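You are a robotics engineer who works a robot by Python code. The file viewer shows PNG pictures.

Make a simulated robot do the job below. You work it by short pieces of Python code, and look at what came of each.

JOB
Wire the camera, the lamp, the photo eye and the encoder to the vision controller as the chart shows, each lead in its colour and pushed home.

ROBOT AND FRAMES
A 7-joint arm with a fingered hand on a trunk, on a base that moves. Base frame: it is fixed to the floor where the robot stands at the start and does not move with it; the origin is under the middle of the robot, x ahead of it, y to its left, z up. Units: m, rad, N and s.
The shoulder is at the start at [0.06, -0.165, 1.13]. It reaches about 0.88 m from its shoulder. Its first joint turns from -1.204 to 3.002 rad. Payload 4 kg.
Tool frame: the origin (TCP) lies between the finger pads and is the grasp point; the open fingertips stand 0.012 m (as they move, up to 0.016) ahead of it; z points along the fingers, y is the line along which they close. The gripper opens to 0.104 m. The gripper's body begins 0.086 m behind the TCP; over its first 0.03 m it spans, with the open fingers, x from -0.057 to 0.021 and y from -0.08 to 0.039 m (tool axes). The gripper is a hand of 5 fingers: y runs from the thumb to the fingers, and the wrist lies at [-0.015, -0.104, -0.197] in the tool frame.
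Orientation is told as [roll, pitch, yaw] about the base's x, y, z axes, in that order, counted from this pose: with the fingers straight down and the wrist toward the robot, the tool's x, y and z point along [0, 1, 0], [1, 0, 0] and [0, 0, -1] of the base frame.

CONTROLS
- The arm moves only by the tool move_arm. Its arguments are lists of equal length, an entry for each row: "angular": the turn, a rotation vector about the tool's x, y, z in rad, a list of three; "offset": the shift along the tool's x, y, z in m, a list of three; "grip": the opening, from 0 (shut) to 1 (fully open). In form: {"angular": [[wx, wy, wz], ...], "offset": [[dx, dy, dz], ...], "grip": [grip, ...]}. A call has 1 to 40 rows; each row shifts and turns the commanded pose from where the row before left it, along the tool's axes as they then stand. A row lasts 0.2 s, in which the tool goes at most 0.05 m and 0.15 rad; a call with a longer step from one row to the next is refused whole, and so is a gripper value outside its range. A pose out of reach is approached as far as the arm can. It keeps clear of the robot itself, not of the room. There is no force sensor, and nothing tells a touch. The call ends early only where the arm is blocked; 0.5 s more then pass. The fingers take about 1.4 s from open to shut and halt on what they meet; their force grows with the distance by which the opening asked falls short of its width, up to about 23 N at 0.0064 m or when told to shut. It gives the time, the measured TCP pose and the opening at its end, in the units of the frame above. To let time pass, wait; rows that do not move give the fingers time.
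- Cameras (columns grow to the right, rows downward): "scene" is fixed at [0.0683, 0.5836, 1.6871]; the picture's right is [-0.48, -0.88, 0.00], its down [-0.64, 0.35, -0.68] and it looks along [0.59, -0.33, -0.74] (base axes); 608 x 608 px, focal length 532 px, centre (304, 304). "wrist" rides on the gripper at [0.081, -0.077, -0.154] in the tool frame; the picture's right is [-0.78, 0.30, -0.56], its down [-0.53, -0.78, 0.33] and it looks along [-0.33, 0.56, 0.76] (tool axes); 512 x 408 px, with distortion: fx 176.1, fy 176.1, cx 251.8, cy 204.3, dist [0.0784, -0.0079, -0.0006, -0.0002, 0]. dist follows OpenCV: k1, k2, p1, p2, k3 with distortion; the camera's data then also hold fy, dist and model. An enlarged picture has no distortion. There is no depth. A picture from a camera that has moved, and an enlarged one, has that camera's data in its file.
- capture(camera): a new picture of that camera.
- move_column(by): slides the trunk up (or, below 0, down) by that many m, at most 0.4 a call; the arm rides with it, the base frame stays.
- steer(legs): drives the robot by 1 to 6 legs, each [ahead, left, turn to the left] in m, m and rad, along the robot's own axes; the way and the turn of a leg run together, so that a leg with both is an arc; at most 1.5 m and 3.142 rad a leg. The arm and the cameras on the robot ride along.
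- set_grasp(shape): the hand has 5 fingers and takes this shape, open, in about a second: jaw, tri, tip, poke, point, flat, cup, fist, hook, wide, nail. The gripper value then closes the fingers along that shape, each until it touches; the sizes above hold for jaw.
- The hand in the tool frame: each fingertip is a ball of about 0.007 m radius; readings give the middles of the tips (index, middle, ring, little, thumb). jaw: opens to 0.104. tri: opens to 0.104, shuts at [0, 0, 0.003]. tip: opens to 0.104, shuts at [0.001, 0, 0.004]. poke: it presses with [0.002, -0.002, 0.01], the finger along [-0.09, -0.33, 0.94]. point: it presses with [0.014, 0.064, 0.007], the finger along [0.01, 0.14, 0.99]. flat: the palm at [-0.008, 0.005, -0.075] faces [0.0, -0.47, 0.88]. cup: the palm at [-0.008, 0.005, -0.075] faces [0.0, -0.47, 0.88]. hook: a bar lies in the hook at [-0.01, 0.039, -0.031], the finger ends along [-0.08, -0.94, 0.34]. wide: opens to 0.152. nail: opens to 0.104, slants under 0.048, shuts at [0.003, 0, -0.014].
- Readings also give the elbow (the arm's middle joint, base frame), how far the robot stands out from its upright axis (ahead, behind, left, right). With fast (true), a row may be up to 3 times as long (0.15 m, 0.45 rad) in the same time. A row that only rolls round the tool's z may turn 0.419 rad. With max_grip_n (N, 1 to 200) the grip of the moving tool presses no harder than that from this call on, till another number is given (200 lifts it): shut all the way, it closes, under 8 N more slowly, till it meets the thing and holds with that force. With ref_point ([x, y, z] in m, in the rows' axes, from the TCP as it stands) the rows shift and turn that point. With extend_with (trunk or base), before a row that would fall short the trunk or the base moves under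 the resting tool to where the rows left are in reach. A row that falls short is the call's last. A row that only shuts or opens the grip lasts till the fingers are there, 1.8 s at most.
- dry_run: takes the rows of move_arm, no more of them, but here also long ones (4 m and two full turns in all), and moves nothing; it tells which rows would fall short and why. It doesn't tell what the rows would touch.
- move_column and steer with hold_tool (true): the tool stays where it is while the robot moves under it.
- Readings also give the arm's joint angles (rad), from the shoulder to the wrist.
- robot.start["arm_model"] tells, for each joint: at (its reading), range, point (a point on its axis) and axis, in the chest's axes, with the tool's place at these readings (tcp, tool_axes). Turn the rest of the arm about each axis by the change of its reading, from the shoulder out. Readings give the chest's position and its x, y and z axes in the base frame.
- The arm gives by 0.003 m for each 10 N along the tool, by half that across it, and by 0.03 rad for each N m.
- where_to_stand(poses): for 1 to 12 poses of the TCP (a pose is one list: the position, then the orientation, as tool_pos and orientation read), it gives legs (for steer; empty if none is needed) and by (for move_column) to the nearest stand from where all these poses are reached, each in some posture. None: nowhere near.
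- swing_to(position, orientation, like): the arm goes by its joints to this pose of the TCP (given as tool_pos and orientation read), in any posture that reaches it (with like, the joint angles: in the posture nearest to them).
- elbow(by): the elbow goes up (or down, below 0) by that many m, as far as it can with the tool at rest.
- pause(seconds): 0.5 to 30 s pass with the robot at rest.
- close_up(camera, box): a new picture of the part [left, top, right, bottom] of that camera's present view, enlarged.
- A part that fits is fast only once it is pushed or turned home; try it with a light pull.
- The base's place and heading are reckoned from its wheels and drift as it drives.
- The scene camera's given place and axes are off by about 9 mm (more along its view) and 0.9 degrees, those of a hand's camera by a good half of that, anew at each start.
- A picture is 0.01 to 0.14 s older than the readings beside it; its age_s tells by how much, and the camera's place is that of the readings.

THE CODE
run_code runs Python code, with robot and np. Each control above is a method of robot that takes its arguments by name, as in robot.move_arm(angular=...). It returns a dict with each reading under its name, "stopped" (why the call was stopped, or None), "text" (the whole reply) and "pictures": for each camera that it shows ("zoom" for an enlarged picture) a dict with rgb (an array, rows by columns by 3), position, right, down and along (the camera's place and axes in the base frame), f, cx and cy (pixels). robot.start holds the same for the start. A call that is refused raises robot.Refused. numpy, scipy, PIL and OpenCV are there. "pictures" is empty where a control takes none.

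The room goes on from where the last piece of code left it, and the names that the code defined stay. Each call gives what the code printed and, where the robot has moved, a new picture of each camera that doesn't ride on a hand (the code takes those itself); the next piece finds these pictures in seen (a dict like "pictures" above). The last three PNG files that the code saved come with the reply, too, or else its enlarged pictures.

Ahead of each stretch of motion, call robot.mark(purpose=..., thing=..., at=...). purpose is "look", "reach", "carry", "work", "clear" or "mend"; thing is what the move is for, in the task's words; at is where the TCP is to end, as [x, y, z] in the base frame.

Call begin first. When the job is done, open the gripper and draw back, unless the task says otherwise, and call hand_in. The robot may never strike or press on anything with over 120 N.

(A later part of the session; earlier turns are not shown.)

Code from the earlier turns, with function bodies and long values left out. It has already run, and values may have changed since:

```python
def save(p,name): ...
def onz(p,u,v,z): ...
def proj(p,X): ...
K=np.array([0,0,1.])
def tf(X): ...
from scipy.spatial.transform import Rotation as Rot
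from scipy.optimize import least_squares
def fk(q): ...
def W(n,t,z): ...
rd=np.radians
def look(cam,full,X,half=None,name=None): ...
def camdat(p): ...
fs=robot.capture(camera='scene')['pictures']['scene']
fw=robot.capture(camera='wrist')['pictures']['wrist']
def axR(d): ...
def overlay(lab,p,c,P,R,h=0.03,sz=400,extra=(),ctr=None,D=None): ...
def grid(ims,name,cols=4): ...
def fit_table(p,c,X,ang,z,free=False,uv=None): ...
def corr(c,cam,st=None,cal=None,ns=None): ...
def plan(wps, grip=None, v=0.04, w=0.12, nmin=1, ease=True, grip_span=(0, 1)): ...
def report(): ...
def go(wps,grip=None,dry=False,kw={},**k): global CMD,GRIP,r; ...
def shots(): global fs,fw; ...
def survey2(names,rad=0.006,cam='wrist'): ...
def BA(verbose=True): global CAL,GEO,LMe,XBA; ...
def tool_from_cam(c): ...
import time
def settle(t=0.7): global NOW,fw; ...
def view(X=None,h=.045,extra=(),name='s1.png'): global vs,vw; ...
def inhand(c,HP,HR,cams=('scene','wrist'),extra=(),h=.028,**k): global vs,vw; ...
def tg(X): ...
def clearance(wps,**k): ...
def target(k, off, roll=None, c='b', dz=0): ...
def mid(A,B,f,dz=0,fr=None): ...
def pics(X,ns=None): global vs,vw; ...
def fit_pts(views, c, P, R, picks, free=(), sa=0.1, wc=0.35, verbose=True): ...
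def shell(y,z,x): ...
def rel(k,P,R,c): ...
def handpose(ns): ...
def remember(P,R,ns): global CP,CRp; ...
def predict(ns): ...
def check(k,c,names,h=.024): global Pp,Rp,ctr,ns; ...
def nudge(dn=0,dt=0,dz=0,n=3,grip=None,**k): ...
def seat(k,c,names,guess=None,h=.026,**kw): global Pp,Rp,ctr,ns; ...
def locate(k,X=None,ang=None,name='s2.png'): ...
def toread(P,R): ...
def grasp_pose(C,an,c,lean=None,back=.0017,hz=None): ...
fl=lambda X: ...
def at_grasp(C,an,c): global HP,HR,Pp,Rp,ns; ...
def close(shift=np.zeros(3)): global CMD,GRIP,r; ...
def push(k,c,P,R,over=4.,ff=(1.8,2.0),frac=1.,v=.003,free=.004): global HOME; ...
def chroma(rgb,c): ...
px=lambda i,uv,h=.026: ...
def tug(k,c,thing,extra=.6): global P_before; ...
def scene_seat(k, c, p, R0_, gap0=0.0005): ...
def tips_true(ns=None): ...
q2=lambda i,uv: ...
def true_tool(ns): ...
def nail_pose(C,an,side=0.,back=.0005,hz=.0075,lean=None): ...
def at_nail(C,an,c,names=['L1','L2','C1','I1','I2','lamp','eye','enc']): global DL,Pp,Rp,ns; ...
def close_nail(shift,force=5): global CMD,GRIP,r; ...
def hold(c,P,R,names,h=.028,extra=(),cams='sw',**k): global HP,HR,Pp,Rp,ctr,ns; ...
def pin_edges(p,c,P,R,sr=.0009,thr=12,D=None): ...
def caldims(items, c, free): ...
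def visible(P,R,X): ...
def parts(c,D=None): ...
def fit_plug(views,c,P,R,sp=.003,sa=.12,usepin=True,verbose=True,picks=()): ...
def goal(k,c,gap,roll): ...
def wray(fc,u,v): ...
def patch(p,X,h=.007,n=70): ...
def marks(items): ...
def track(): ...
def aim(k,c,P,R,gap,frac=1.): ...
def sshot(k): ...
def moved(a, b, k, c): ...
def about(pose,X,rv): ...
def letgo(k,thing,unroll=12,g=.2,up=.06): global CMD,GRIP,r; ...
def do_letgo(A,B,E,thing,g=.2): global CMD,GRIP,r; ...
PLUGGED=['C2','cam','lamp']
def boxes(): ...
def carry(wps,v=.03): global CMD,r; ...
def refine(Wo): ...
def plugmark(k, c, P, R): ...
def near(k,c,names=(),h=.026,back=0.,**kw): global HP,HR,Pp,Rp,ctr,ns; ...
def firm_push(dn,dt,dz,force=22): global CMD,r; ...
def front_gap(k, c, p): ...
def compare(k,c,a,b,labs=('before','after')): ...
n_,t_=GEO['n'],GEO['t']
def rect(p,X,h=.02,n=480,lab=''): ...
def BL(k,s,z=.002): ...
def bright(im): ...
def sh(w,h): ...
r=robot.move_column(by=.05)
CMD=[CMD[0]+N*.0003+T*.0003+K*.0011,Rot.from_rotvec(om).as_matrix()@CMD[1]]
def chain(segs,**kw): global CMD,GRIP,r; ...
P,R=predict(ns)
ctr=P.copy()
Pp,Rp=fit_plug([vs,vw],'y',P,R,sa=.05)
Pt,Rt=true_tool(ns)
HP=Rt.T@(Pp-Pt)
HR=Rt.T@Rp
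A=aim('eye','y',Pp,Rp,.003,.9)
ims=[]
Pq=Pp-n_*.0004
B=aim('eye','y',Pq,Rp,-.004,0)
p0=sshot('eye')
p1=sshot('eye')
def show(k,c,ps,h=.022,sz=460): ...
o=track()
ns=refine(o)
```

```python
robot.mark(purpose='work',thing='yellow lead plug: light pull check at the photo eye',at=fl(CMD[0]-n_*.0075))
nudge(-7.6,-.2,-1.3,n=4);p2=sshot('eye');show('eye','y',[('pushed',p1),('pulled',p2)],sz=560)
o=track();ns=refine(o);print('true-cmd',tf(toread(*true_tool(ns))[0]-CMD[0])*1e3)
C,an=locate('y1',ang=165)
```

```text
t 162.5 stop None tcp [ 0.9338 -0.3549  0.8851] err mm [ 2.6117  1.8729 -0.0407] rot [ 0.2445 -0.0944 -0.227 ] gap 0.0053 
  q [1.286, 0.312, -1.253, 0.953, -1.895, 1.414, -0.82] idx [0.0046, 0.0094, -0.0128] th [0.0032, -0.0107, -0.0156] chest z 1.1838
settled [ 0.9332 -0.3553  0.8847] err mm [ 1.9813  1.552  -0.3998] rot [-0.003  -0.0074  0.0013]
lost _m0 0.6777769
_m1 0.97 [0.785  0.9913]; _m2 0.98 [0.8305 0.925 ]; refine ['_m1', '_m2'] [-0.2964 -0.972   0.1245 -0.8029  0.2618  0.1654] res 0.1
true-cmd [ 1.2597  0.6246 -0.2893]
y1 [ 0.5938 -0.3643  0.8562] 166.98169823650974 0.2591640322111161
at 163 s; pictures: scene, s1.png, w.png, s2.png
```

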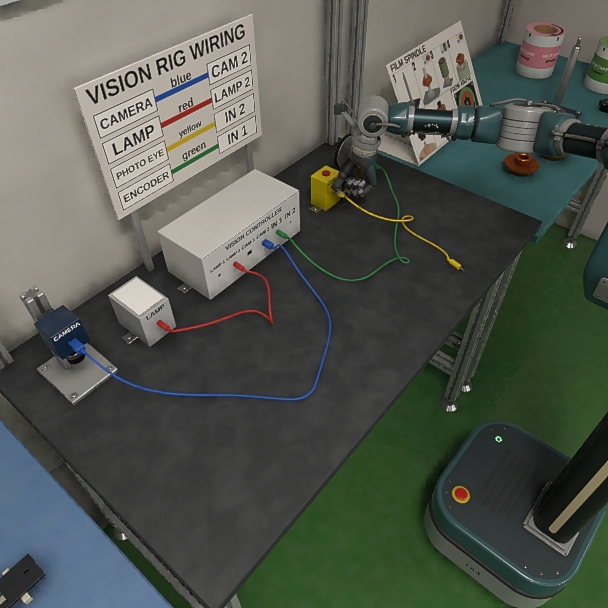

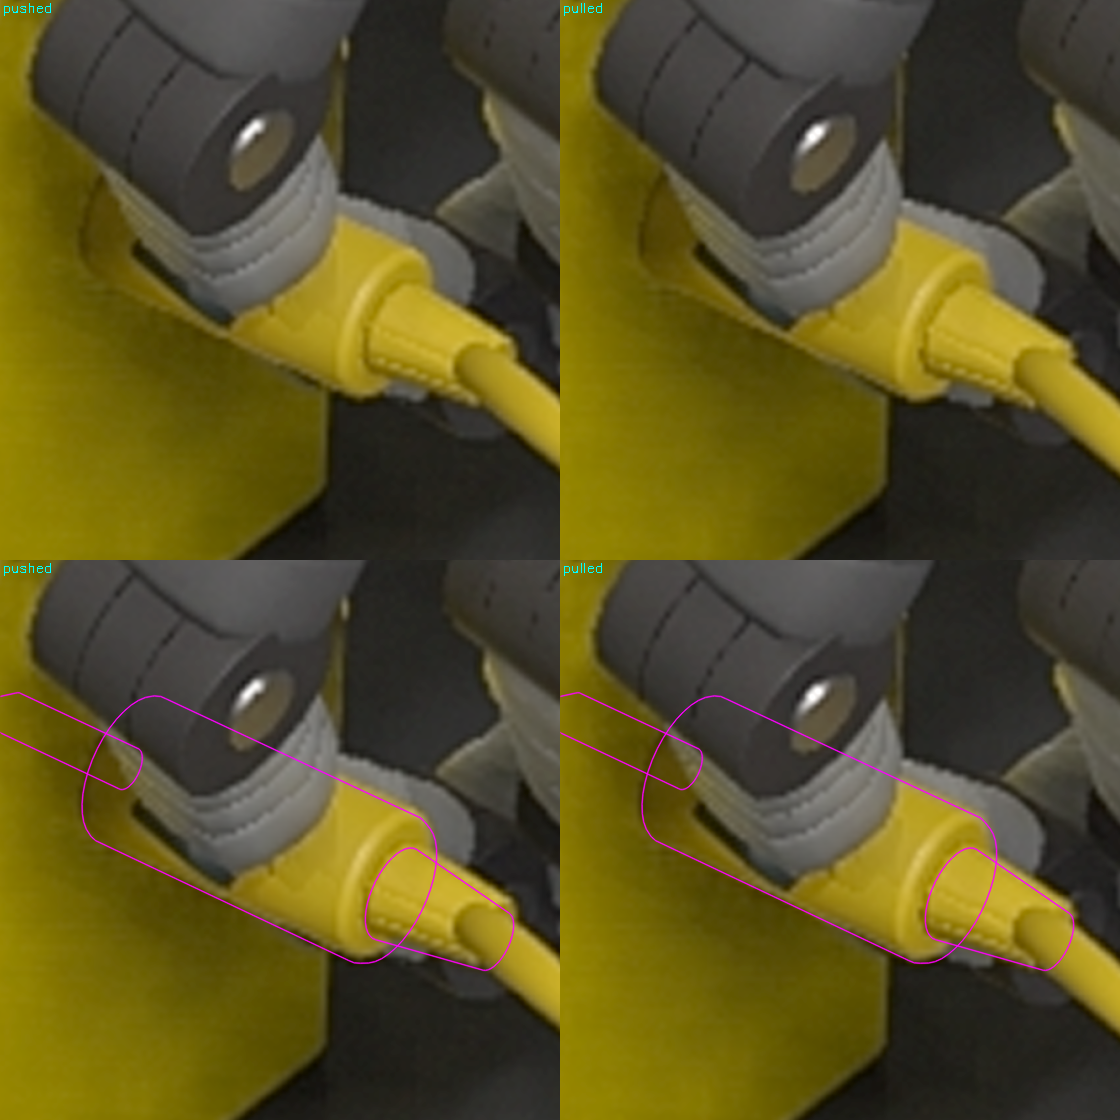

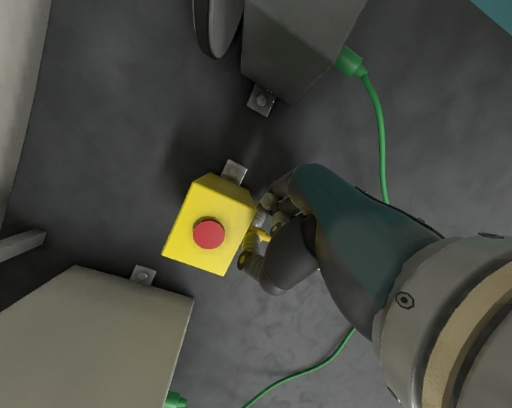

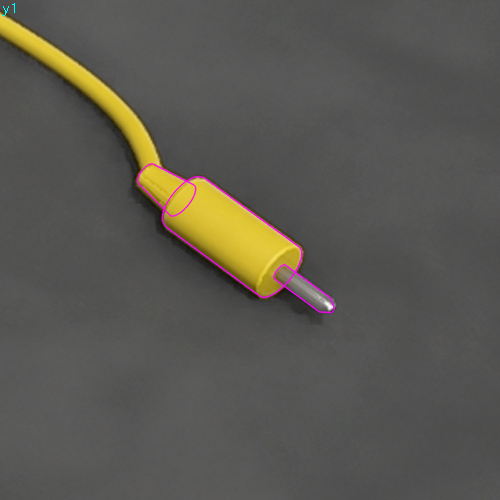

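```python
A,B,E=letgo('eye','',12,up=.05)
OFFS=np.zeros(3)
G=nail_pose(C,an,side=0,back=.003);G1=(G[0]+K*.045,G[1]);G15=(G[0]+K*.022,G[1])
Mo=nail_pose(C,95)[1]
M=(mid(E,G1,.55,.02)[0],Mo)
print(tf(E[0]),tf(M[0]),tf(G[0]))
clearance([A,B,E,M,G1]);go([A,B,E,M,G1,G],dry=True)
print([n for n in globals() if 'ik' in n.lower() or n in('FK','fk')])
```

```text
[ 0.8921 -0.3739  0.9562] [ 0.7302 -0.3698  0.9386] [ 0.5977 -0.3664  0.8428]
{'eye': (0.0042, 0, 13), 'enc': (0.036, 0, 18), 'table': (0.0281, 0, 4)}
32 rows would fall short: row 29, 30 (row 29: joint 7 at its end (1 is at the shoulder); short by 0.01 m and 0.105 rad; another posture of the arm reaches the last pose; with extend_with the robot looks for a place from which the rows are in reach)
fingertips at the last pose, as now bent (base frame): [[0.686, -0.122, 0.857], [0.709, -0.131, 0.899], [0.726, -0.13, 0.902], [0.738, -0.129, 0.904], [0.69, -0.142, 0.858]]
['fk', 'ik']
at 163 s; pictures: scene
```

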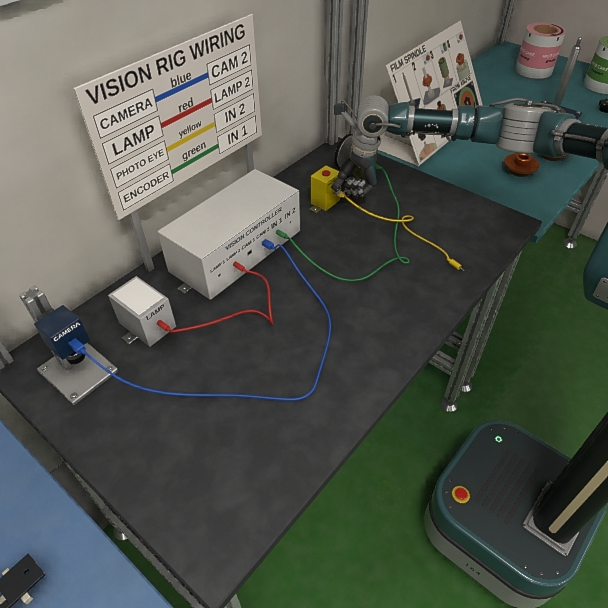

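```python
print(r['elbow'],tf(np.array(r['elbow'])),r['joint angles'])
def fl3(P,R):
    R0=np.array([[0,1,0],[1,0,0],[0,0,-1.]]).T
    return fl(P)+fl(Rot.from_matrix(R@R0.T).as_euler('xyz'))
print(fl3(*CMD),r['tool_pos'],r['orientation'])
for a_ in(167,163,160,157,154,150):
    g_=nail_pose(C,a_,back=.003);print(a_,end=' ');go([A,B,E,M,(g_[0]+K*.045,g_[1]),g_],dry=True)
```

```text
[0.7682, -0.3286, 1.0974] [ 0.603  -0.5784  1.0974] [1.286, 0.312, -1.253, 0.953, -1.895, 1.414, -0.82]
[0.9972164018333882, -0.005573436839227362, 0.8851407306991244, 0.1482391025400276, 0.7847138689293729, -1.2679296024599984] [0.999, -0.0029, 0.8851] [0.155, 0.785, -1.261]
167 32 rows would fall short: row 29, 30 (row 29: joint 7 at its end (1 is at the shoulder); short by 0.01 m and 0.105 rad; another posture of the arm reaches the last pose; with extend_with the robot looks for a place from which the rows are in reach)
fingertips at the last pose, as now bent (base frame): [[0.686, -0.122, 0.857], [0.709, -0.131, 0.899], [0.725, -0.129, 0.902], [0.738, -0.129, 0.904], [0.69, -0.142, 0.858]]
163 32 rows would fall short: row 29, 30 (row 29: joint 7 at its end (1 is at the shoulder); short by 0.005 m and 0.052 rad; another posture of the arm reaches the last pose; with extend_with the robot looks for a place from which the rows are in reach)
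fingertips at the last pose, as now bent (base frame): [[0.687, -0.122, 0.857], [0.709, -0.132, 0.899], [0.726, -0.132, 0.902], [0.738, -0.132, 0.905], [0.689, -0.141, 0.858]]
160 31 rows would fall short: row 29 (row 29: joint 7 at its end (1 is at the shoulder); short by 0.015 m and 0.087 rad; another posture of the arm reaches the last pose; with extend_with the robot looks for a place from which the rows are in reach)
fingertips at the last pose, as now bent (base frame): [[0.687, -0.122, 0.857], [0.709, -0.134, 0.899], [0.726, -0.135, 0.902], [0.738, -0.135, 0.905], [0.689, -0.142, 0.858]]
157 31 rows would fall short: row 29 (row 29: joint 7 at its end (1 is at the shoulder); short by 0.007 m and 0.035 rad; another posture of the arm reaches the last pose; with extend_with the robot looks for a place from which the rows are in reach)
fingertips at the last pose, as now bent (base frame): [[0.687, -0.122, 0.857], [0.708, -0.135, 0.899], [0.725, -0.136, 0.902], [0.738, -0.138, 0.905], [0.688, -0.142, 0.858]]
154 30 rows every row is in reach
fingertips at the last pose, as now bent (base frame): [[0.688, -0.122, 0.858], [0.708, -0.136, 0.899], [0.725, -0.139, 0.902], [0.738, -0.141, 0.905], [0.688, -0.142, 0.858]]
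150 30 rows every row is in reach
fingertips at the last pose, as now bent (base frame): [[0.689, -0.123, 0.858], [0.708, -0.138, 0.899], [0.724, -0.141, 0.902], [0.737, -0.144, 0.905], [0.687, -0.143, 0.858]]
at 163 s; pictures: scene
```

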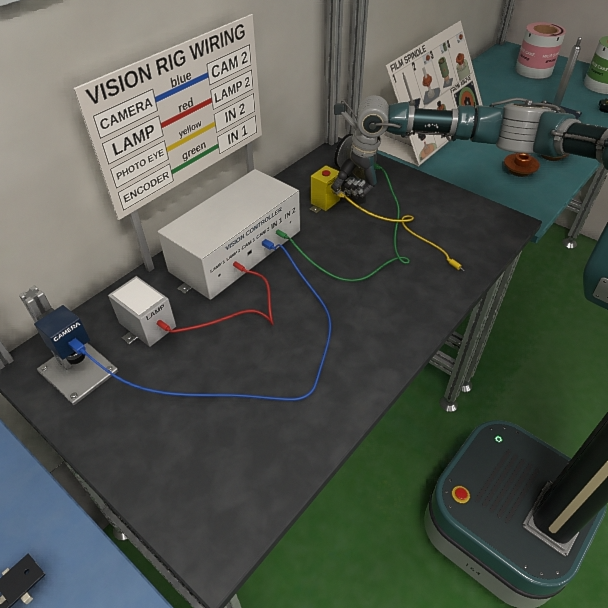

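```python
base=r['robot x, y, heading'];ch=np.array(r['chest position']);CA=np.array(r['chest axes']).T;print(ch,CA)
def ike(P,R,h,ez,q0,ch=ch,CA=CA):
    Pc=CA.T@(P-ch-K*h);Rc=CA.T@R
    def f(q):
        p,r_,pts=fk(q);return np.r_[p-Pc,.2*Rot.from_matrix(r_@Rc.T).as_rotvec(),.3*(pts[3][2]-ez)]
    o=least_squares(f,q0);return o.x,np.linalg.norm(o.fun),tf(CA@fk(o.x)[2][3]+ch+K*h)
print(fk(np.array(r['joint angles']))[2][3], fk(np.array([1.028, 1.206, -1.574, 2.398, -2.279, 0.73, -2.52]))[2][3])
q0=np.array([1.028, 1.206, -1.574, 2.3, -2.279, 0.73, -2.9])
for h in(-.05,0,.08,.16):
    for ez in(-.2,-.15,-.1,-.05,0,.05,.1,.15):
        q,e,el=ike(*G,h,ez,q0);print(h,ez,q.round(2),round(e,4),el)
```

```text
[ 0.3328 -0.2255  1.1838] [[ 0.9348 -0.3552  0.0037]
 [ 0.3552  0.9348 -0.0006]
 [-0.0032  0.0018  1.    ]]
[ 0.3757 -0.25   -0.0855] [ 0.1776 -0.4741 -0.0715]
-0.05 -0.2 [ 0.58  0.78 -0.72  2.15 -1.73  1.37 -3.42] 0.0 [ 0.4409 -0.7215  0.9324]
-0.05 -0.15 [ 0.78  0.9  -0.98  2.15 -1.65  1.18 -3.4 ] 0.0 [ 0.4567 -0.7474  0.9823]
-0.05 -0.1 [ 1.04  0.97 -1.28  2.15 -1.57  1.01 -3.39] 0.0 [ 0.472  -0.7612  1.0323]
-0.05 -0.05 [ 1.32  0.99 -1.62  2.15 -1.48  0.84 -3.4 ] 0.0 [ 0.487  -0.7648  1.0822]
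-0.05 0 [ 1.6   0.96 -1.95  2.15 -1.37  0.67 -3.44] 0.0 [ 0.5017 -0.7585  1.1322]
-0.05 0.05 [ 1.84  0.87 -2.24  2.15 -1.22  0.5  -3.52] 0.0 [ 0.516  -0.7419  1.1821]
-0.05 0.1 [ 2.02  0.74 -2.48  2.15 -0.91  0.33 -3.76] 0.0 [ 0.5298 -0.7125  1.2322]
-0.05 0.15 [ 2.17  0.56 -2.7   2.15 -0.07  0.22 -4.51] 0.0 [ 0.543  -0.6646  1.2822]
0 -0.2 [ 0.55  0.81 -0.83  2.08 -1.78  1.23 -3.5 ] 0.0 [ 0.4298 -0.7284  0.9824]
0 -0.15 [ 0.78  0.92 -1.13  2.08 -1.69  1.04 -3.47] 0.0 [ 0.4529 -0.7498  1.0323]
0 -0.1 [ 1.06  0.96 -1.46  2.08 -1.6   0.86 -3.45] 0.0 [ 0.4755 -0.7588  1.0822]
0 -0.05 [ 1.35  0.95 -1.81  2.08 -1.51  0.68 -3.46] 0.0 [ 0.4977 -0.7567  1.1322]
0 0 [ 1.61  0.88 -2.13  2.08 -1.38  0.5  -3.5 ] 0.0 [ 0.5195 -0.7433  1.1821]
0 0.05 [ 1.82  0.76 -2.4   2.08 -1.14  0.32 -3.65] 0.0 [ 0.5409 -0.7168  1.2321]
0 0.1 [ 1.98  0.59 -2.65  2.08 -0.29  0.16 -4.39] 0.0 [ 0.5616 -0.6719  1.2821]
0 0.15 [ 2.1   0.3  -2.9   2.08  1.16  0.33 -5.7 ] 0.0 [ 0.581  -0.5875  1.3322]
0.08 -0.2 [ 0.56  0.83 -1.04  1.94 -1.8   1.01 -3.62] 0.0 [ 0.4272 -0.7299  1.0625]
0.08 -0.15 [ 0.83  0.89 -1.4   1.94 -1.7   0.81 -3.58] 0.0 [ 0.4619 -0.7439  1.1123]
0.08 -0.1 [ 1.13  0.89 -1.77  1.94 -1.59  0.61 -3.56] 0.0 [ 0.496  -0.7433  1.1622]
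0.08 -0.05 [ 1.4   0.82 -2.12  1.94 -1.45  0.41 -3.58] 0.0 [ 0.5297 -0.7282  1.2121]
0.08 0 [ 1.62  0.68 -2.43  1.94 -1.1   0.2  -3.8 ] 0.0 [ 0.5627 -0.6957  1.2621]
0.08 0.05 [ 1.79  0.46 -2.72  1.94  0.9   0.15 -5.63] 0.0 [ 0.5948 -0.6356  1.3121]
0.08 0.1 [ 1.9  -0.03 -3.13  1.94 -1.51 -0.67 -2.89] 0.0023 [ 0.6178 -0.4805  1.3549]
0.08 0.15 [ 1.92 -0.04 -3.13  1.95 -1.51 -0.66 -2.89] 0.0165 [ 0.6162 -0.4785  1.3602]
0.16 -0.2 [ 0.63  0.79 -1.3   1.74 -1.74  0.77 -3.76] 0.0 [ 0.4433 -0.7199  1.1424]
0.16 -0.15 [ 0.93  0.81 -1.72  1.74 -1.59  0.55 -3.72] 0.0 [ 0.4894 -0.7227  1.1923]
0.16 -0.1 [ 1.22  0.73 -2.11  1.74 -1.36  0.32 -3.78] 0.0 [ 0.5348 -0.7057  1.2422]
0.16 -0.05 [ 1.45  0.57 -2.48  1.74 -0.33  0.11 -4.61] 0.0 [ 0.5794 -0.6637  1.2921]
0.16 0 [ 1.63  0.24 -2.88  1.74 -1.71 -0.38 -2.94] 0.0 [ 0.6222 -0.5667  1.3421]
0.16 0.05 [ 1.67 -0.04 -3.14  1.75 -1.46 -0.66 -2.96] 0.0108 [ 0.63   -0.4787  1.3582]
0.16 0.1 [ 1.69 -0.04 -3.14  1.76 -1.45 -0.65 -2.96] 0.025 [ 0.6296 -0.4766  1.3635]
0.16 0.15 [ 1.7  -0.05 -3.13  1.78 -1.44 -0.64 -2.97] 0.0392 [ 0.6291 -0.4746  1.3687]
at 163 s; pictures: none, as the robot has not moved
```

```python
print(r['stands out'],base,tf(np.array([base[0],base[1],0])))
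Gi2=goal('I2','y',-.022,rd(58));Gs2=goal('I2','y',.03,rd(58))
b0=np.array([base[0],base[1],0]);hd_=np.array([np.cos(base[2]),np.sin(base[2]),0]);lf_=np.cross(K,hd_)
qi=np.array([1.286, 0.312, -1.253, 0.953, -1.895, 1.414, -0.82])
for (da,dl,dth,h) in [(0,0,0,-.15),(.04,0,0,0),(.06,0,0,0),(.08,0,0,0),(.10,0,0,0),(.06,-.04,0,0),(.06,-.08,0,0),(.08,-.05,0,0),(.08,-.05,0,-.05),(.04,-.06,.2,0),(.02,-.1,.35,0),(0,-.1,.5,0),(0,0,.5,0),(.0,-.06,.6,0),(.05,-.08,.2,0)]:
    Rz=Rot.from_rotvec(K*dth).as_matrix();ch2=b0+hd_*da+lf_*dl+Rz@(ch-b0);CA2=Rz@CA
    o1=min((ike(*G,h,ez,q0,ch2,CA2) for ez in(-.12,-.07,-.02)),key=lambda o:-o[0][6]);o1u=ike(*G1,h,-.07,q0,ch2,CA2);o2=ike(*Gi2,h,-.08,qi,ch2,CA2)
    print((da,dl,dth,h),o1[0].round(2),'up',o1u[0][[3,6]].round(2),'I2',o2[0].round(2),round(o2[1],3))
z=robot.close_up(camera='scene',box=[350,250,608,608])['pictures']['zoom'];save(z,'a.png')
```

```text
[0.717, 0.24, 0.24, 0.331] [0.3261, -0.2212, 0.37] [ 0.2272 -0.322   0.    ]
(0, 0, 0, -0.15) [ 0.96  0.87 -0.85  2.2  -1.48  1.36 -3.25] up [ 2.19 -3.21] I2 [ 1.26 -0.25 -0.22  0.78 -2.72  1.75 -0.93] 0.0
(0.04, 0, 0, 0) [ 1.51  0.96 -2.05  2.21 -1.61  0.55 -3.31] up [ 2.27 -3.3 ] I2 [ 1.32  0.16 -1.44  1.03 -1.72  1.15 -0.56] 0.0
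(0.06, 0, 0, 0) [ 1.51  0.98 -2.08  2.27 -1.71  0.54 -3.23] up [ 2.34 -3.25] I2 [ 1.32  0.21 -1.46  1.15 -1.74  1.14 -0.48] 0.0
(0.08, 0, 0, 0) [ 1.52  1.   -2.11  2.33 -1.82  0.53 -3.14] up [ 2.4 -3.2] I2 [ 1.32  0.25 -1.48  1.26 -1.76  1.14 -0.4 ] 0.0
(0.1, 0, 0, 0) [ 1.52  1.02 -2.14  2.39 -1.93  0.52 -3.04] up [ 2.46 -3.15] I2 [ 1.32  0.28 -1.5   1.36 -1.78  1.14 -0.33] 0.0
(0.06, -0.04, 0, 0) [ 1.52  0.84 -2.08  2.26 -1.86  0.52 -2.99] up [ 2.33 -3.08] I2 [ 1.32  0.1  -1.46  1.06 -1.75  1.14 -0.46] 0.0
(0.06, -0.08, 0, 0) [ 1.53  0.69 -2.08  2.23 -1.98  0.51 -2.77] up [ 2.29 -2.92] I2 [ 1.32 -0.02 -1.45  0.94 -1.77  1.14 -0.47] 0.0
(0.08, -0.05, 0, 0) [ 1.53  0.8  -2.11  2.31 -2.02  0.51 -2.81] up [ 2.38 -2.96] I2 [ 1.33  0.11 -1.49  1.15 -1.77  1.14 -0.38] 0.0
(0.08, -0.05, 0, -0.05) [ 1.51  0.88 -1.91  2.39 -1.84  0.67 -2.9 ] up [ 2.43 -2.95] I2 [ 1.32  0.11 -1.31  1.19 -1.85  1.3  -0.37] 0.0
(0.04, -0.06, 0.2, 0) [ 1.51  1.02 -2.08  2.3  -1.95  0.51 -2.89] up [ 2.36 -3.01] I2 [ 1.31  0.31 -1.43  1.12 -1.77  1.14 -0.41] 0.0
(0.02, -0.1, 0.35, 0) [ 1.51  1.08 -2.07  2.28 -2.04  0.51 -2.74] up [ 2.35 -2.9 ] I2 [ 1.31  0.39 -1.39  1.06 -1.78  1.14 -0.4 ] 0.0
(0, -0.1, 0.5, 0) [ 1.46  1.3  -2.02  2.3  -1.98  0.51 -2.85] up [ 2.36 -2.98] I2 [ 1.28  0.58 -1.34  1.11 -1.77  1.14 -0.4 ] 0.0
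(0, 0, 0.5, 0) [ 1.82  1.69 -2.39  2.31 -1.57  0.59 -3.49] up [ 2.37 -3.46] I2 [ 1.2   0.84 -1.28  1.31 -1.73  1.14 -0.47] 0.0
(0.0, -0.06, 0.6, 0) [ 2.06  1.63 -2.66  2.35 -1.83  0.53 -3.14] up [ 2.42 -3.21] I2 [ 1.2   0.84 -1.27  1.29 -1.76  1.14 -0.39] 0.0
(0.05, -0.08, 0.2, 0) [ 1.52  0.95 -2.1   2.31 -2.08  0.52 -2.71] up [ 2.38 -2.89] I2 [ 1.32  0.27 -1.44  1.12 -1.78  1.14 -0.37] 0.0
at 163 s; pictures: a.png
```

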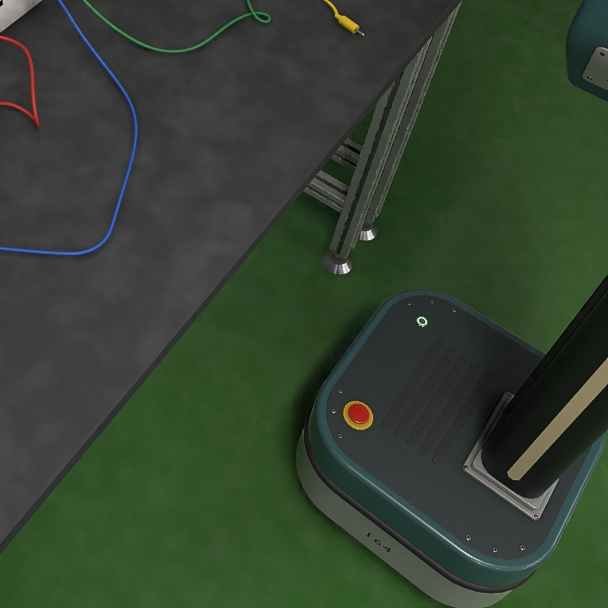

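```python
zc=corr(z,'scene')
for uv in((338,266),(366,232)): print('foot',tf(onz(zc,*uv,.008)))
print('foot width',np.linalg.norm(onz(zc,323,262,.008)-onz(zc,353,270,.008)))
print('table edge',[tf(onz(zc,*uv,.85)) for uv in((455,0),(0,545))])
for uv in((315,410),(345,335),(400,293),(440,293),(480,318)): print('base rim',[tf(onz(zc,*uv,zz)).round(3)[:2] for zz in(.25,.3)])
for (da,dl,dth,h) in [(.04,-.10,0,0),(.04,-.12,0,0),(.05,-.10,0,0),(.05,-.11,0,0),(.035,-.11,.15,0),(.03,-.11,.25,0)]:
    Rz=Rot.from_rotvec(K*dth).as_matrix();ch2=b0+hd_*da+lf_*dl+Rz@(ch-b0);CA2=Rz@CA
    print((da,dl,dth,h))
    for ez in(-.12,-.07,-.02):
        o1=ike(*G,h,ez,q0,ch2,CA2);o1u=ike(*G1,h,ez,q0,ch2,CA2);o2=ike(*Gi2,h,ez,qi,ch2,CA2)
        print('  ',ez,o1[0].round(2),o1[2].round(2),'up',o1u[0][[3,6]].round(2),'I2',o2[0].round(2),round(o2[1],3))
z=robot.close_up(camera='scene',box=[430,20,608,260])['pictures']['zoom'];save(z,'a.png')
```

```text
foot [ 0.561 -0.592  0.008]
foot [ 0.5585 -0.7073  0.008 ]
foot width 0.06347471289681846
table edge [array([ 0.5093, -0.5078,  0.85  ]), array([0.4938, 0.3968, 0.85  ])]
base rim [array([ 0.409, -0.171]), array([ 0.404, -0.147])]
base rim [array([ 0.439, -0.319]), array([ 0.434, -0.29 ])]
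base rim [array([ 0.407, -0.454]), array([ 0.402, -0.42 ])]
base rim [array([ 0.352, -0.5  ]), array([ 0.35 , -0.465])]
base rim [array([ 0.277, -0.5  ]), array([ 0.277, -0.464])]
(0.04, -0.1, 0, 0)
   -0.12 [ 1.11  0.7  -1.58  2.15 -1.93  0.85 -3.  ] [ 0.58 -0.8   1.06] up [ 2.21 -2.98] I2 [ 1.16 -0.22 -0.91  0.7  -2.25  1.32 -0.67] 0.0
   -0.07 [ 1.33  0.68 -1.82  2.15 -1.91  0.68 -2.91] [ 0.6  -0.79  1.11] up [ 2.21 -2.93] I2 [ 1.35 -0.15 -1.47  0.7  -1.7   1.12 -0.58] 0.0
   -0.02 [ 1.53  0.62 -2.05  2.15 -1.91  0.51 -2.81] [ 0.62 -0.77  1.16] up [ 2.21 -2.87] I2 [ 1.53 -0.17 -1.96  0.7  -1.17  0.93 -0.61] 0.0
(0.04, -0.12, 0, 0)
   -0.12 [ 1.13  0.64 -1.61  2.13 -1.96  0.84 -2.94] [ 0.59 -0.8   1.06] up [ 2.19 -2.93] I2 [ 1.13 -0.35 -0.64  0.59 -2.52  1.34 -0.76] 0.0
   -0.07 [ 1.34  0.61 -1.83  2.13 -1.94  0.68 -2.85] [ 0.61 -0.79  1.11] up [ 2.19 -2.87] I2 [ 1.34 -0.23 -1.43  0.59 -1.72  1.13 -0.62] 0.0
   -0.02 [ 1.53  0.55 -2.04  2.13 -1.95  0.51 -2.73] [ 0.63 -0.77  1.16] up [ 2.19 -2.8 ] I2 [ 1.53 -0.26 -2.04  0.59 -1.05  0.93 -0.66] 0.0
(0.05, -0.1, 0, 0)
   -0.12 [ 1.11  0.71 -1.6   2.18 -1.96  0.84 -2.97] [ 0.58 -0.8   1.06] up [ 2.24 -2.95] I2 [ 1.17 -0.17 -1.03  0.79 -2.16  1.31 -0.6 ] 0.0
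   -0.07 [ 1.33  0.68 -1.84  2.18 -1.95  0.68 -2.87] [ 0.61 -0.79  1.11] up [ 2.24 -2.89] I2 [ 1.35 -0.11 -1.5   0.79 -1.7   1.11 -0.52] 0.0
   -0.02 [ 1.53  0.62 -2.06  2.18 -1.97  0.51 -2.75] [ 0.63 -0.77  1.16] up [ 2.24 -2.82] I2 [ 1.53 -0.14 -1.92  0.79 -1.25  0.93 -0.54] 0.0
(0.05, -0.11, 0, 0)
   -0.12 [ 1.12  0.67 -1.61  2.17 -1.98  0.84 -2.93] [ 0.59 -0.8   1.06] up [ 2.23 -2.92] I2 [ 1.16 -0.21 -0.98  0.74 -2.21  1.31 -0.62] 0.0
   -0.07 [ 1.34  0.65 -1.84  2.17 -1.97  0.68 -2.83] [ 0.62 -0.79  1.11] up [ 2.23 -2.85] I2 [ 1.35 -0.15 -1.49  0.74 -1.7   1.11 -0.53] 0.0
   -0.02 [ 1.53  0.58 -2.06  2.17 -1.99  0.51 -2.7 ] [ 0.63 -0.77  1.16] up [ 2.23 -2.78] I2 [ 1.53 -0.17 -1.94  0.74 -1.22  0.93 -0.56] 0.0
(0.035, -0.11, 0.15, 0)
   -0.12 [ 1.04  0.85 -1.51  2.21 -1.99  0.84 -2.93] [ 0.59 -0.8   1.06] up [ 2.27 -2.92] I2 [ 1.18  0.01 -1.05  0.86 -2.1   1.3  -0.54] 0.0
   -0.07 [ 1.29  0.83 -1.8   2.21 -1.99  0.68 -2.83] [ 0.62 -0.79  1.11] up [ 2.27 -2.85] I2 [ 1.36  0.07 -1.48  0.86 -1.71  1.11 -0.47] 0.0
   -0.02 [ 1.53  0.77 -2.06  2.21 -2.03  0.51 -2.69] [ 0.64 -0.77  1.16] up [ 2.27 -2.77] I2 [ 1.53  0.05 -1.88  0.86 -1.31  0.93 -0.48] 0.0
(0.03, -0.11, 0.25, 0)
   -0.12 [ 0.94  0.97 -1.41  2.25 -2.01  0.84 -2.93] [ 0.59 -0.8   1.06] up [ 2.32 -2.92] I2 [ 1.18  0.17 -1.09  0.97 -2.04  1.29 -0.48] 0.0
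   -0.07 [ 1.24  0.96 -1.75  2.25 -2.02  0.68 -2.81] [ 0.62 -0.79  1.11] up [ 2.32 -2.84] I2 [ 1.35  0.22 -1.48  0.97 -1.72  1.11 -0.42] 0.0
   -0.02 [ 1.52  0.9  -2.07  2.25 -2.07  0.52 -2.66] [ 0.64 -0.77  1.16] up [ 2.32 -2.76] I2 [ 1.52  0.21 -1.85  0.97 -1.38  0.93 -0.42] 0.0
at 163 s; pictures: a.png
```

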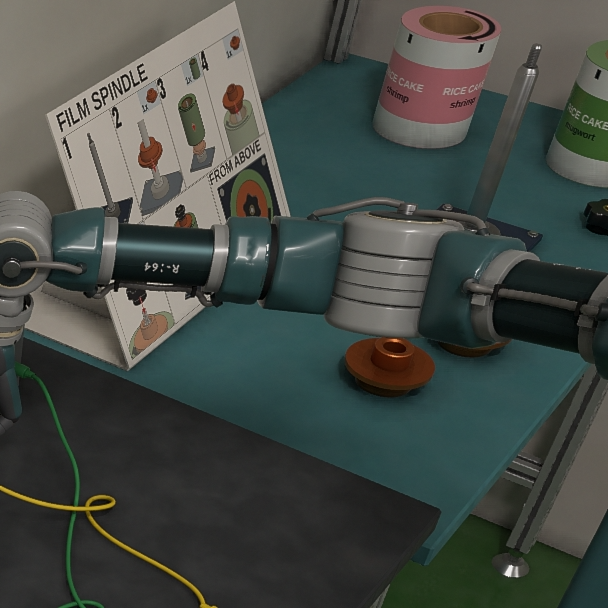

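```python
print('post',tf(onz(corr(fs,'scene'),552,115,.86)))
A,B,E=letgo('eye','',12,up=.045)
Mp=(toread(W(.69,-.42,.945),np.eye(3))[0],nail_pose(C,80)[1])
clearance([A,B,E,Mp]);go([A,B,E,Mp],dry=True)
robot.mark(purpose='clear',thing='yellow lead plug at the photo eye',at=fl(Mp[0]))
rows=dict(angular=[[0,0,0]],offset=[[0,0,0]],grip=[.125]);GRIP=.125
for w_,kw in(([A],dict(grip=.205,nmin=3,ease=False)),([B,E],dict(v=.018,ease=False)),([Mp],dict(v=.035,w=.125))):
    rr,end,g_=plan(w_,**kw);CMD=list(end);GRIP=g_
    for k_ in rows: rows[k_]+=rr[k_]
r=robot.move_arm(**rows);report();settle();PLUGGED.append('eye')
p3=sshot('eye');show('eye','y',[('pulled',p2),('let go',p3)],sz=560)
```

```text
post [ 0.7057 -1.147   0.86  ]
{'eye': (0.0042, 0, 13), 'enc': (0.036, 0, 18), 'table': (0.028, 0, 4)}
19 rows every row is in reach
fingertips at the last pose, as now bent (base frame): [[0.804, -0.147, 0.96], [0.796, -0.17, 1.001], [0.798, -0.187, 1.004], [0.8, -0.199, 1.007], [0.784, -0.152, 0.961]]
t 168.2 stop None tcp [ 0.6919 -0.42    0.9461] err mm [0.9371 1.4697 1.1   ] rot [ 0.2603  0.2138 -0.0962] gap 0.0222 
  q [1.412, 0.974, -1.571, 2.335, -2.381, 1.368, -1.461] idx [0.0016, 0.0176, -0.0142] th [0.0036, -0.0187, -0.0157] chest z 1.1839
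settled [ 0.6927 -0.4196  0.9466] err mm [1.6598 1.8661 1.58  ] rot [ 0.0044 -0.0009  0.0008]
at 168 s; pictures: scene, w.png, s1.png
```

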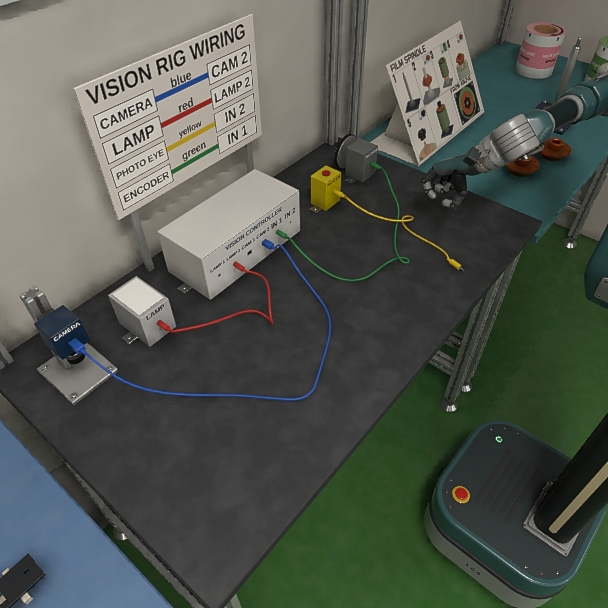

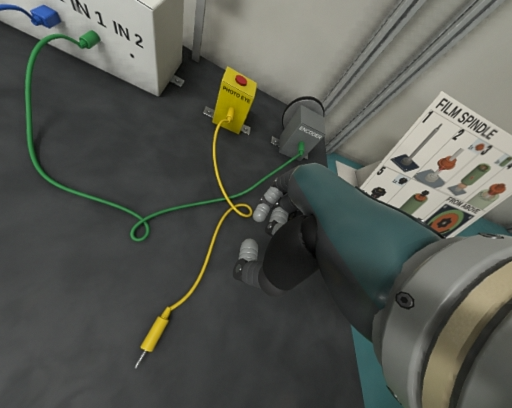

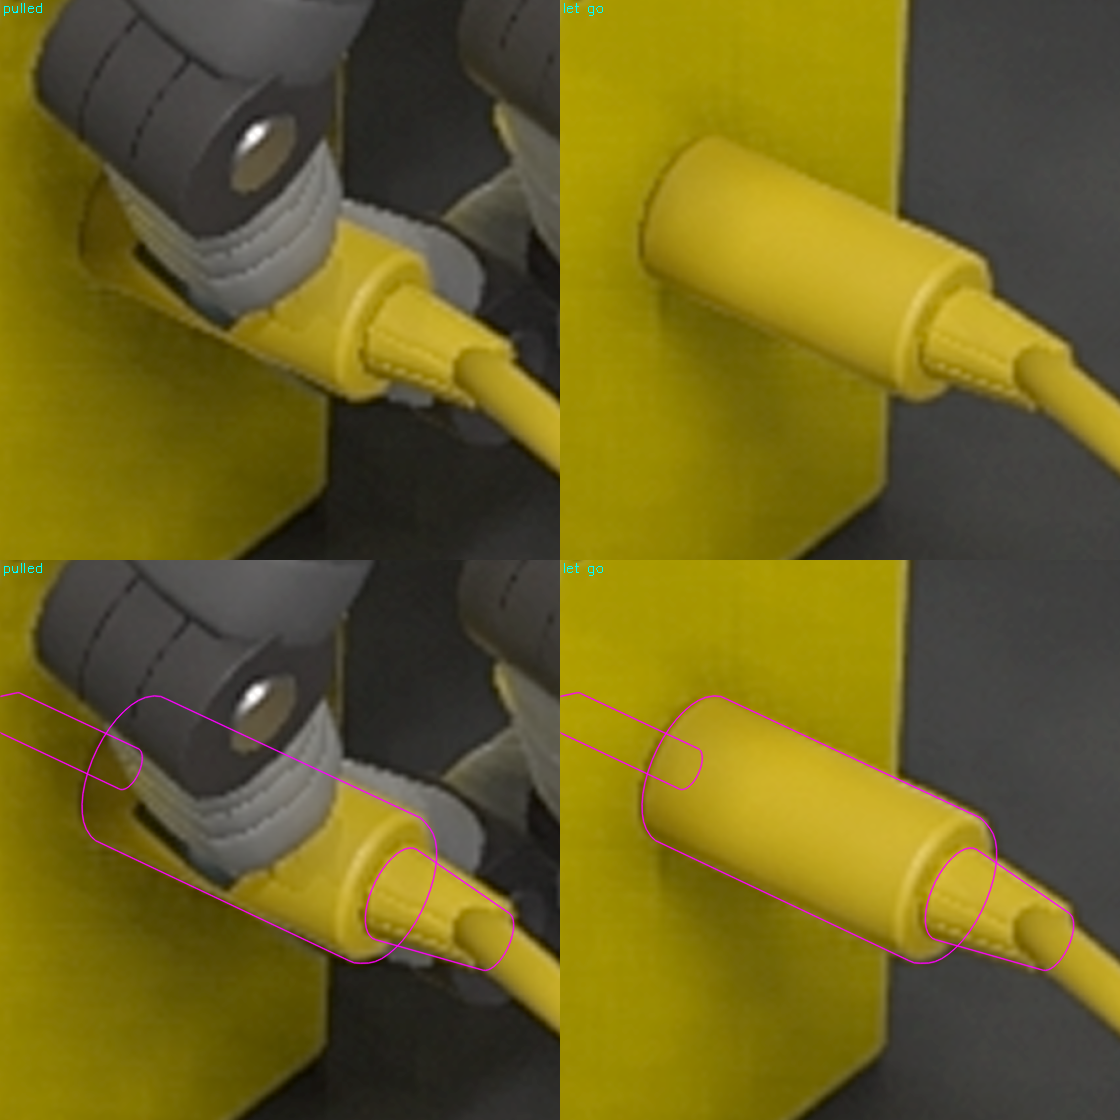

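```python
base=r['robot x, y, heading'];b0=np.array([base[0],base[1],0]);hd_=np.array([np.cos(base[2]),np.sin(base[2]),0]);lf_=np.cross(K,hd_)
def virt(w,da,dl,dth):
    Rz=Rot.from_rotvec(K*dth).as_matrix();b1=b0+hd_*da+lf_*dl
    return [(b0+Rz.T@(p-b1),Rz.T@R) for p,R in w]
C,an=locate('y1',X=C,ang=167)
G=nail_pose(C,an,back=.003);G1=(G[0]+K*.045,G[1]);L0=(G[0]+K*.022,G[1])
Gs2=goal('I2','y',.03,rd(58));Gi2=goal('I2','y',-.022,rd(58))
wa=(W(.68,-.33,.91),nail_pose(C,95)[1]);wb=(W(.80,-.24,.91),mid((wa[0],wa[1]),Gs2,.8)[1])
for d in((-.018,-.156,.5),(-.018,-.146,.5),(-.025,-.14,.5)):
    print(d);go(virt([G1,G,L0,wa,wb,Gs2,Gi2],*d),dry=True,v=.05,w=.148)
print(tf(np.array(r['elbow'])),r['stands out'])
```

```text
y1 [ 0.5938 -0.3643  0.8562] 167.05427063570193 0.2463357602733158
(-0.018, -0.156, 0.5)
33 rows every row is in reach
fingertips at the last pose, as now bent (base frame): [[1.08, -0.056, 0.885], [1.061, -0.068, 0.92], [1.044, -0.067, 0.924], [1.03, -0.068, 0.928], [1.084, -0.038, 0.917]]
(-0.018, -0.146, 0.5)
33 rows every row is in reach
fingertips at the last pose, as now bent (base frame): [[1.079, -0.066, 0.885], [1.06, -0.078, 0.92], [1.042, -0.077, 0.924], [1.029, -0.078, 0.928], [1.083, -0.048, 0.917]]
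(-0.025, -0.14, 0.5)
33 rows every row is in reach
fingertips at the last pose, as now bent (base frame): [[1.085, -0.073, 0.885], [1.066, -0.085, 0.92], [1.048, -0.084, 0.924], [1.035, -0.085, 0.928], [1.089, -0.055, 0.917]]
[ 0.4959 -0.763   1.1509] [0.525, 0.24, 0.24, 0.501]
at 168 s; pictures: scene, w.png, s2.png
```

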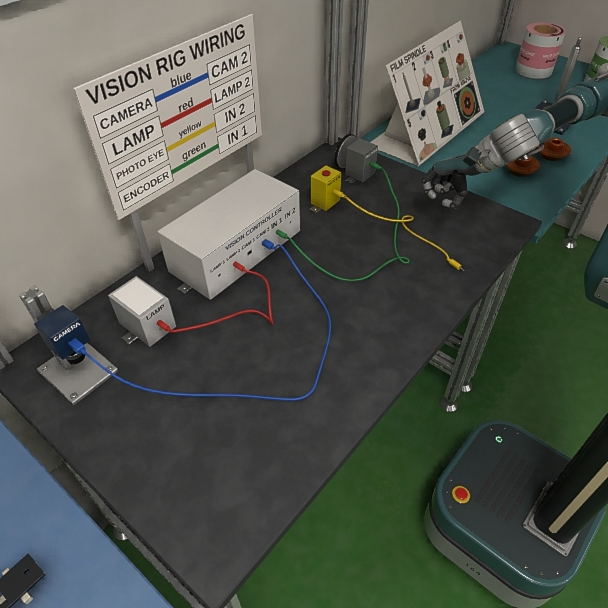

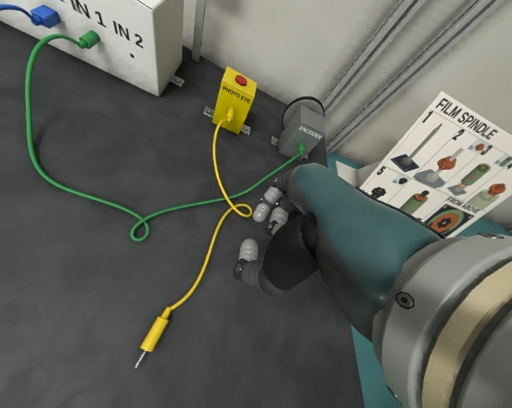

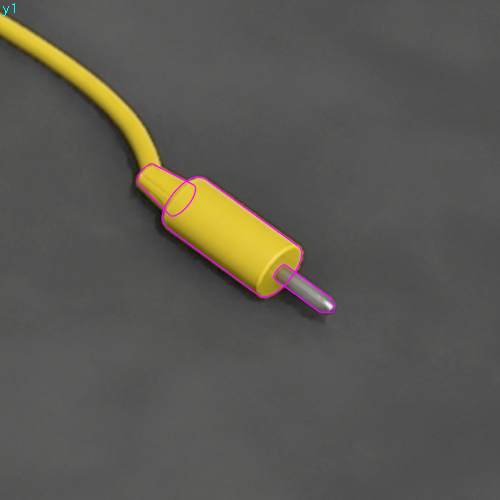

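```python
th=.5;s_,c_=np.sin(th)/th,(1-np.cos(th))/th
al=np.linalg.solve([[s_,-c_],[c_,s_]],[-.018,-.148]);print(al)
Rz=Rot.from_rotvec(K*th).as_matrix();endP=b0+hd_*-.018+lf_*-.148+Rz@(CMD[0]-b0)
robot.mark(purpose='reach',thing='yellow lead, second plug',at=fl(endP))
r=robot.steer(legs=[[float(al[0]),float(al[1]),th]]);print(r['text'][:400]);print(r['robot x, y, heading'],tf(np.r_[r['robot x, y, heading'][:2],0]),tf(np.array(r['tool_pos'])),tf(endP))
stand=3;CAL['st'][3]=CAL['st'][2].copy()
time.sleep(.7);shots()
o=survey2(['L1','C1','I2'],.015);print(list(o))
```

```text
[-0.0546 -0.1404]
time: 170.4
tool_pos: [0.735, -0.0786, 0.9456]
orientation: [0.191, 0.001, 0.696]
finger_gap: 0.0222
shape: nail
fingertips: [[0.0016, 0.0176, -0.0142], [-0.0089, -0.0032, -0.0473], [-0.0249, -0.0072, -0.0548], [-0.037, -0.0083, -0.0624], [0.0036, -0.0187, -0.0157]]
joint angles: [1.414, 0.97, -1.573, 2.337, -2.382, 1.375, -1.459]
elbow: [0.8672, -0.4501, 1.1519]
trunk travel left (down, up): [-0.
[0.366, -0.3725, 0.868] [ 0.2112 -0.4776  0.    ] [ 0.6601 -0.3327  0.9456] [ 0.6653 -0.335   0.945 ]
['L1', 'C1', 'I2']
at 170 s; pictures: scene, w.png, sheet.png
```

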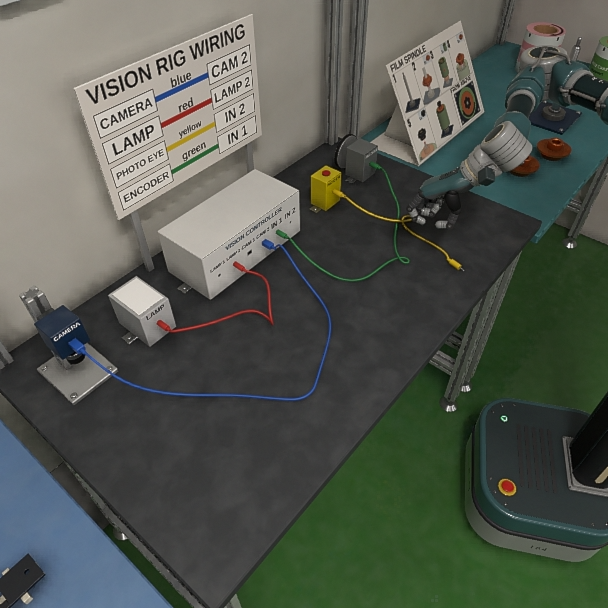

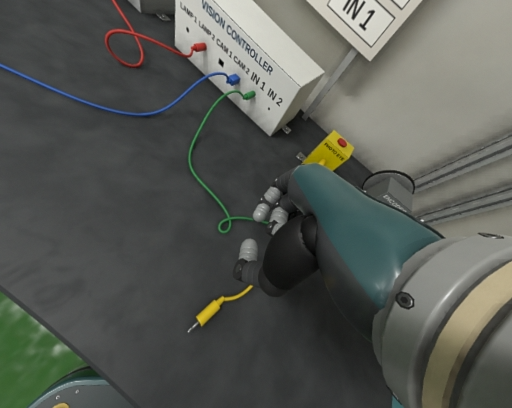

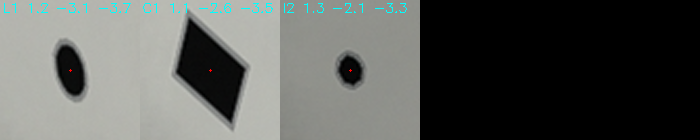

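```python
C,an=locate('y1',X=C,ang=167)
def plugobs(C,an):
    raw=look('wrist',corr(fw,'wrist'),C);p=corr(raw,'wrist')
    Cw,Rw,Dw,anw,e=fit_table(p,'y',C,an,C[2]);print('wrist sees',tf(Cw-C)*1e3,anw,e);return (camdat(raw),*proj(p,Cw),0)
def fitstand(o,L):
    def f(x,det=False):
        cal=dict(CAL);cal['st']=dict(CAL['st']);cal['st'][3]=x[:3];res=[]
        for k,(c,u,v,a) in o.items():
            cc=corr(c,'wrist',3,cal,x[3:]);q=L[k]-cc['position'];z=q@cc['along'];res+=list((np.array(proj(cc,L[k]))-[u,v])/c['f']*z*z/np.linalg.norm(q)/(.00012 if k[0]!='y' else .00025))
        return np.r_[res,(x[:3]-CAL['st'][2])/[.01,.01,.015],x[3:]/np.r_[[.0005]*3,[.0015]*3]]
    s=least_squares(f,np.r_[CAL['st'][3],np.zeros(6)],method='lm');print(s.x*1e3,s.fun.round(1));return s.x
L=dict(LMe);L['y1']=C
x=fitstand(o,L);CAL['st'][3]=x[:3]
o['y1']=plugobs(C,an);x=fitstand(o,L);CAL['st'][3]=x[:3];ns=x[3:]
CMD=list(toread(*true_tool(ns)));OFFS=np.zeros(3);print(tf(CMD[0]),tf(np.array(r['tool_pos'])),fl3(*CMD)[3:],r['orientation'])
G=nail_pose(C,an,back=.003);G1=(G[0]+K*.045,G[1]);G15=(G[0]+K*.02,G[1])
go([G1,G15,G],dry=True)
```

```text
y1 [ 0.5938 -0.3643  0.8562] 167.03845405245326 0.26652695832853474
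[  1.7758   5.3609 -10.7208   0.0031   0.0013  -0.325   -1.2532   0.6667  -0.0612] [ 0.  -0.1  0.1  0.5 -0.2 -0.3  0.1  0.  -0.3  0.   0.  -0.6 -0.8  0.4 -0. ]
wrist sees [ 0.335  -0.3688  0.    ] 167.4644572256236 0.10111337543969641
[  1.8126   6.0634 -11.4448   0.0031   0.003   -0.4089  -1.2644   0.6137  -0.0764] [-0.5 -0.1  0.   0.6  0.4 -0.1 -0.3 -0.5  0.1  0.1 -0.4  0.   0.  -0.8 -0.8  0.4 -0.1]
[ 0.661  -0.3331  0.9464] [ 0.6601 -0.3327  0.9456] [0.19066884757180952, -0.0008228405413850393, 0.6972980354104172] [0.191, 0.001, 0.696]
12 rows every row is in reach
fingertips at the last pose, as now bent (base frame): [[0.687, -0.113, 0.856], [0.707, -0.133, 0.888], [0.724, -0.133, 0.891], [0.737, -0.132, 0.896], [0.691, -0.15, 0.858]]
at 170 s; pictures: scene, w.png, s2.png
```

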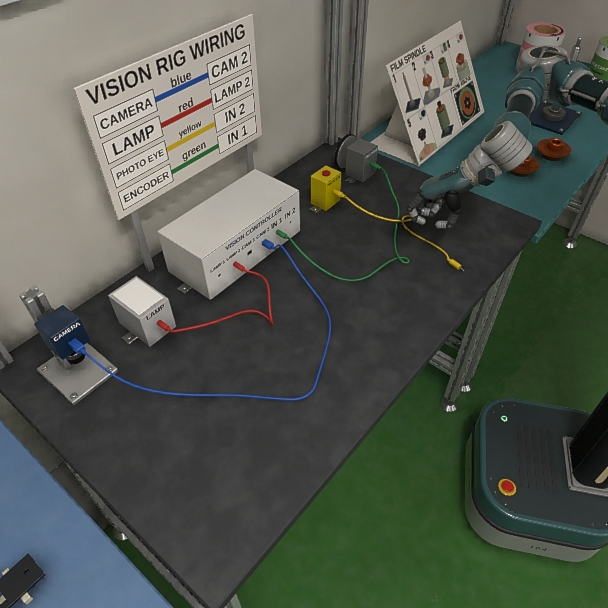

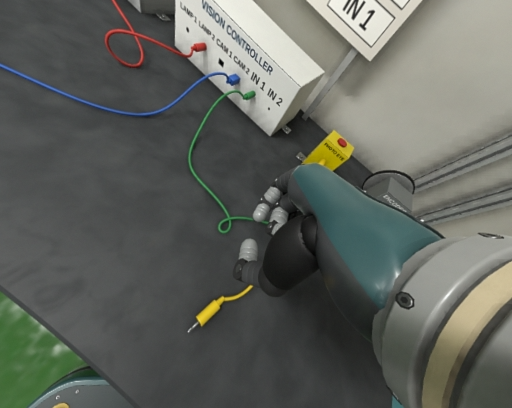

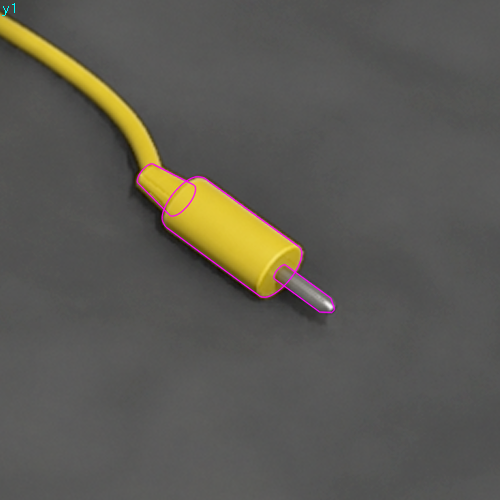

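```python
robot.mark(purpose='reach',thing='yellow lead, second plug',at=fl(G[0]))
chain([([G1,G15],dict(v=.03,w=.125)),([(G[0]+K*.0008,G[1])],dict(v=.007,ease=False))]);settle()
at_nail(C,an,'y',['L1','C1','I2'])
```

```text
14 rows
t 173.7 stop None tcp [ 0.5973 -0.3657  0.8429] err mm [-1.5049 -0.7037 -0.6843] rot [-0.1997  0.2704 -0.1027] gap 0.0222 
  q [1.283, 1.141, -1.773, 2.183, -1.97, 0.6, -2.794] idx [0.0016, 0.0176, -0.0142] th [0.0036, -0.0187, -0.0157] chest z 1.1867
settled [ 0.5968 -0.365   0.8441] err mm [-2.0632  0.0087  0.5094] rot [ 0.0023  0.0038 -0.0059]
refine ['L1', 'I2'] [-0.0752 -0.0468 -0.0433 -1.7693 -0.4008  0.6353] res 0.2
true-cmd [-2.2334 -0.2672  0.3314] tips z [0.0081 0.0099] pinch - plug (along, left, up) mm [-0.9315  0.7306  2.5123]
at 174 s; pictures: scene, sheet.png, w.png, s1.png
```

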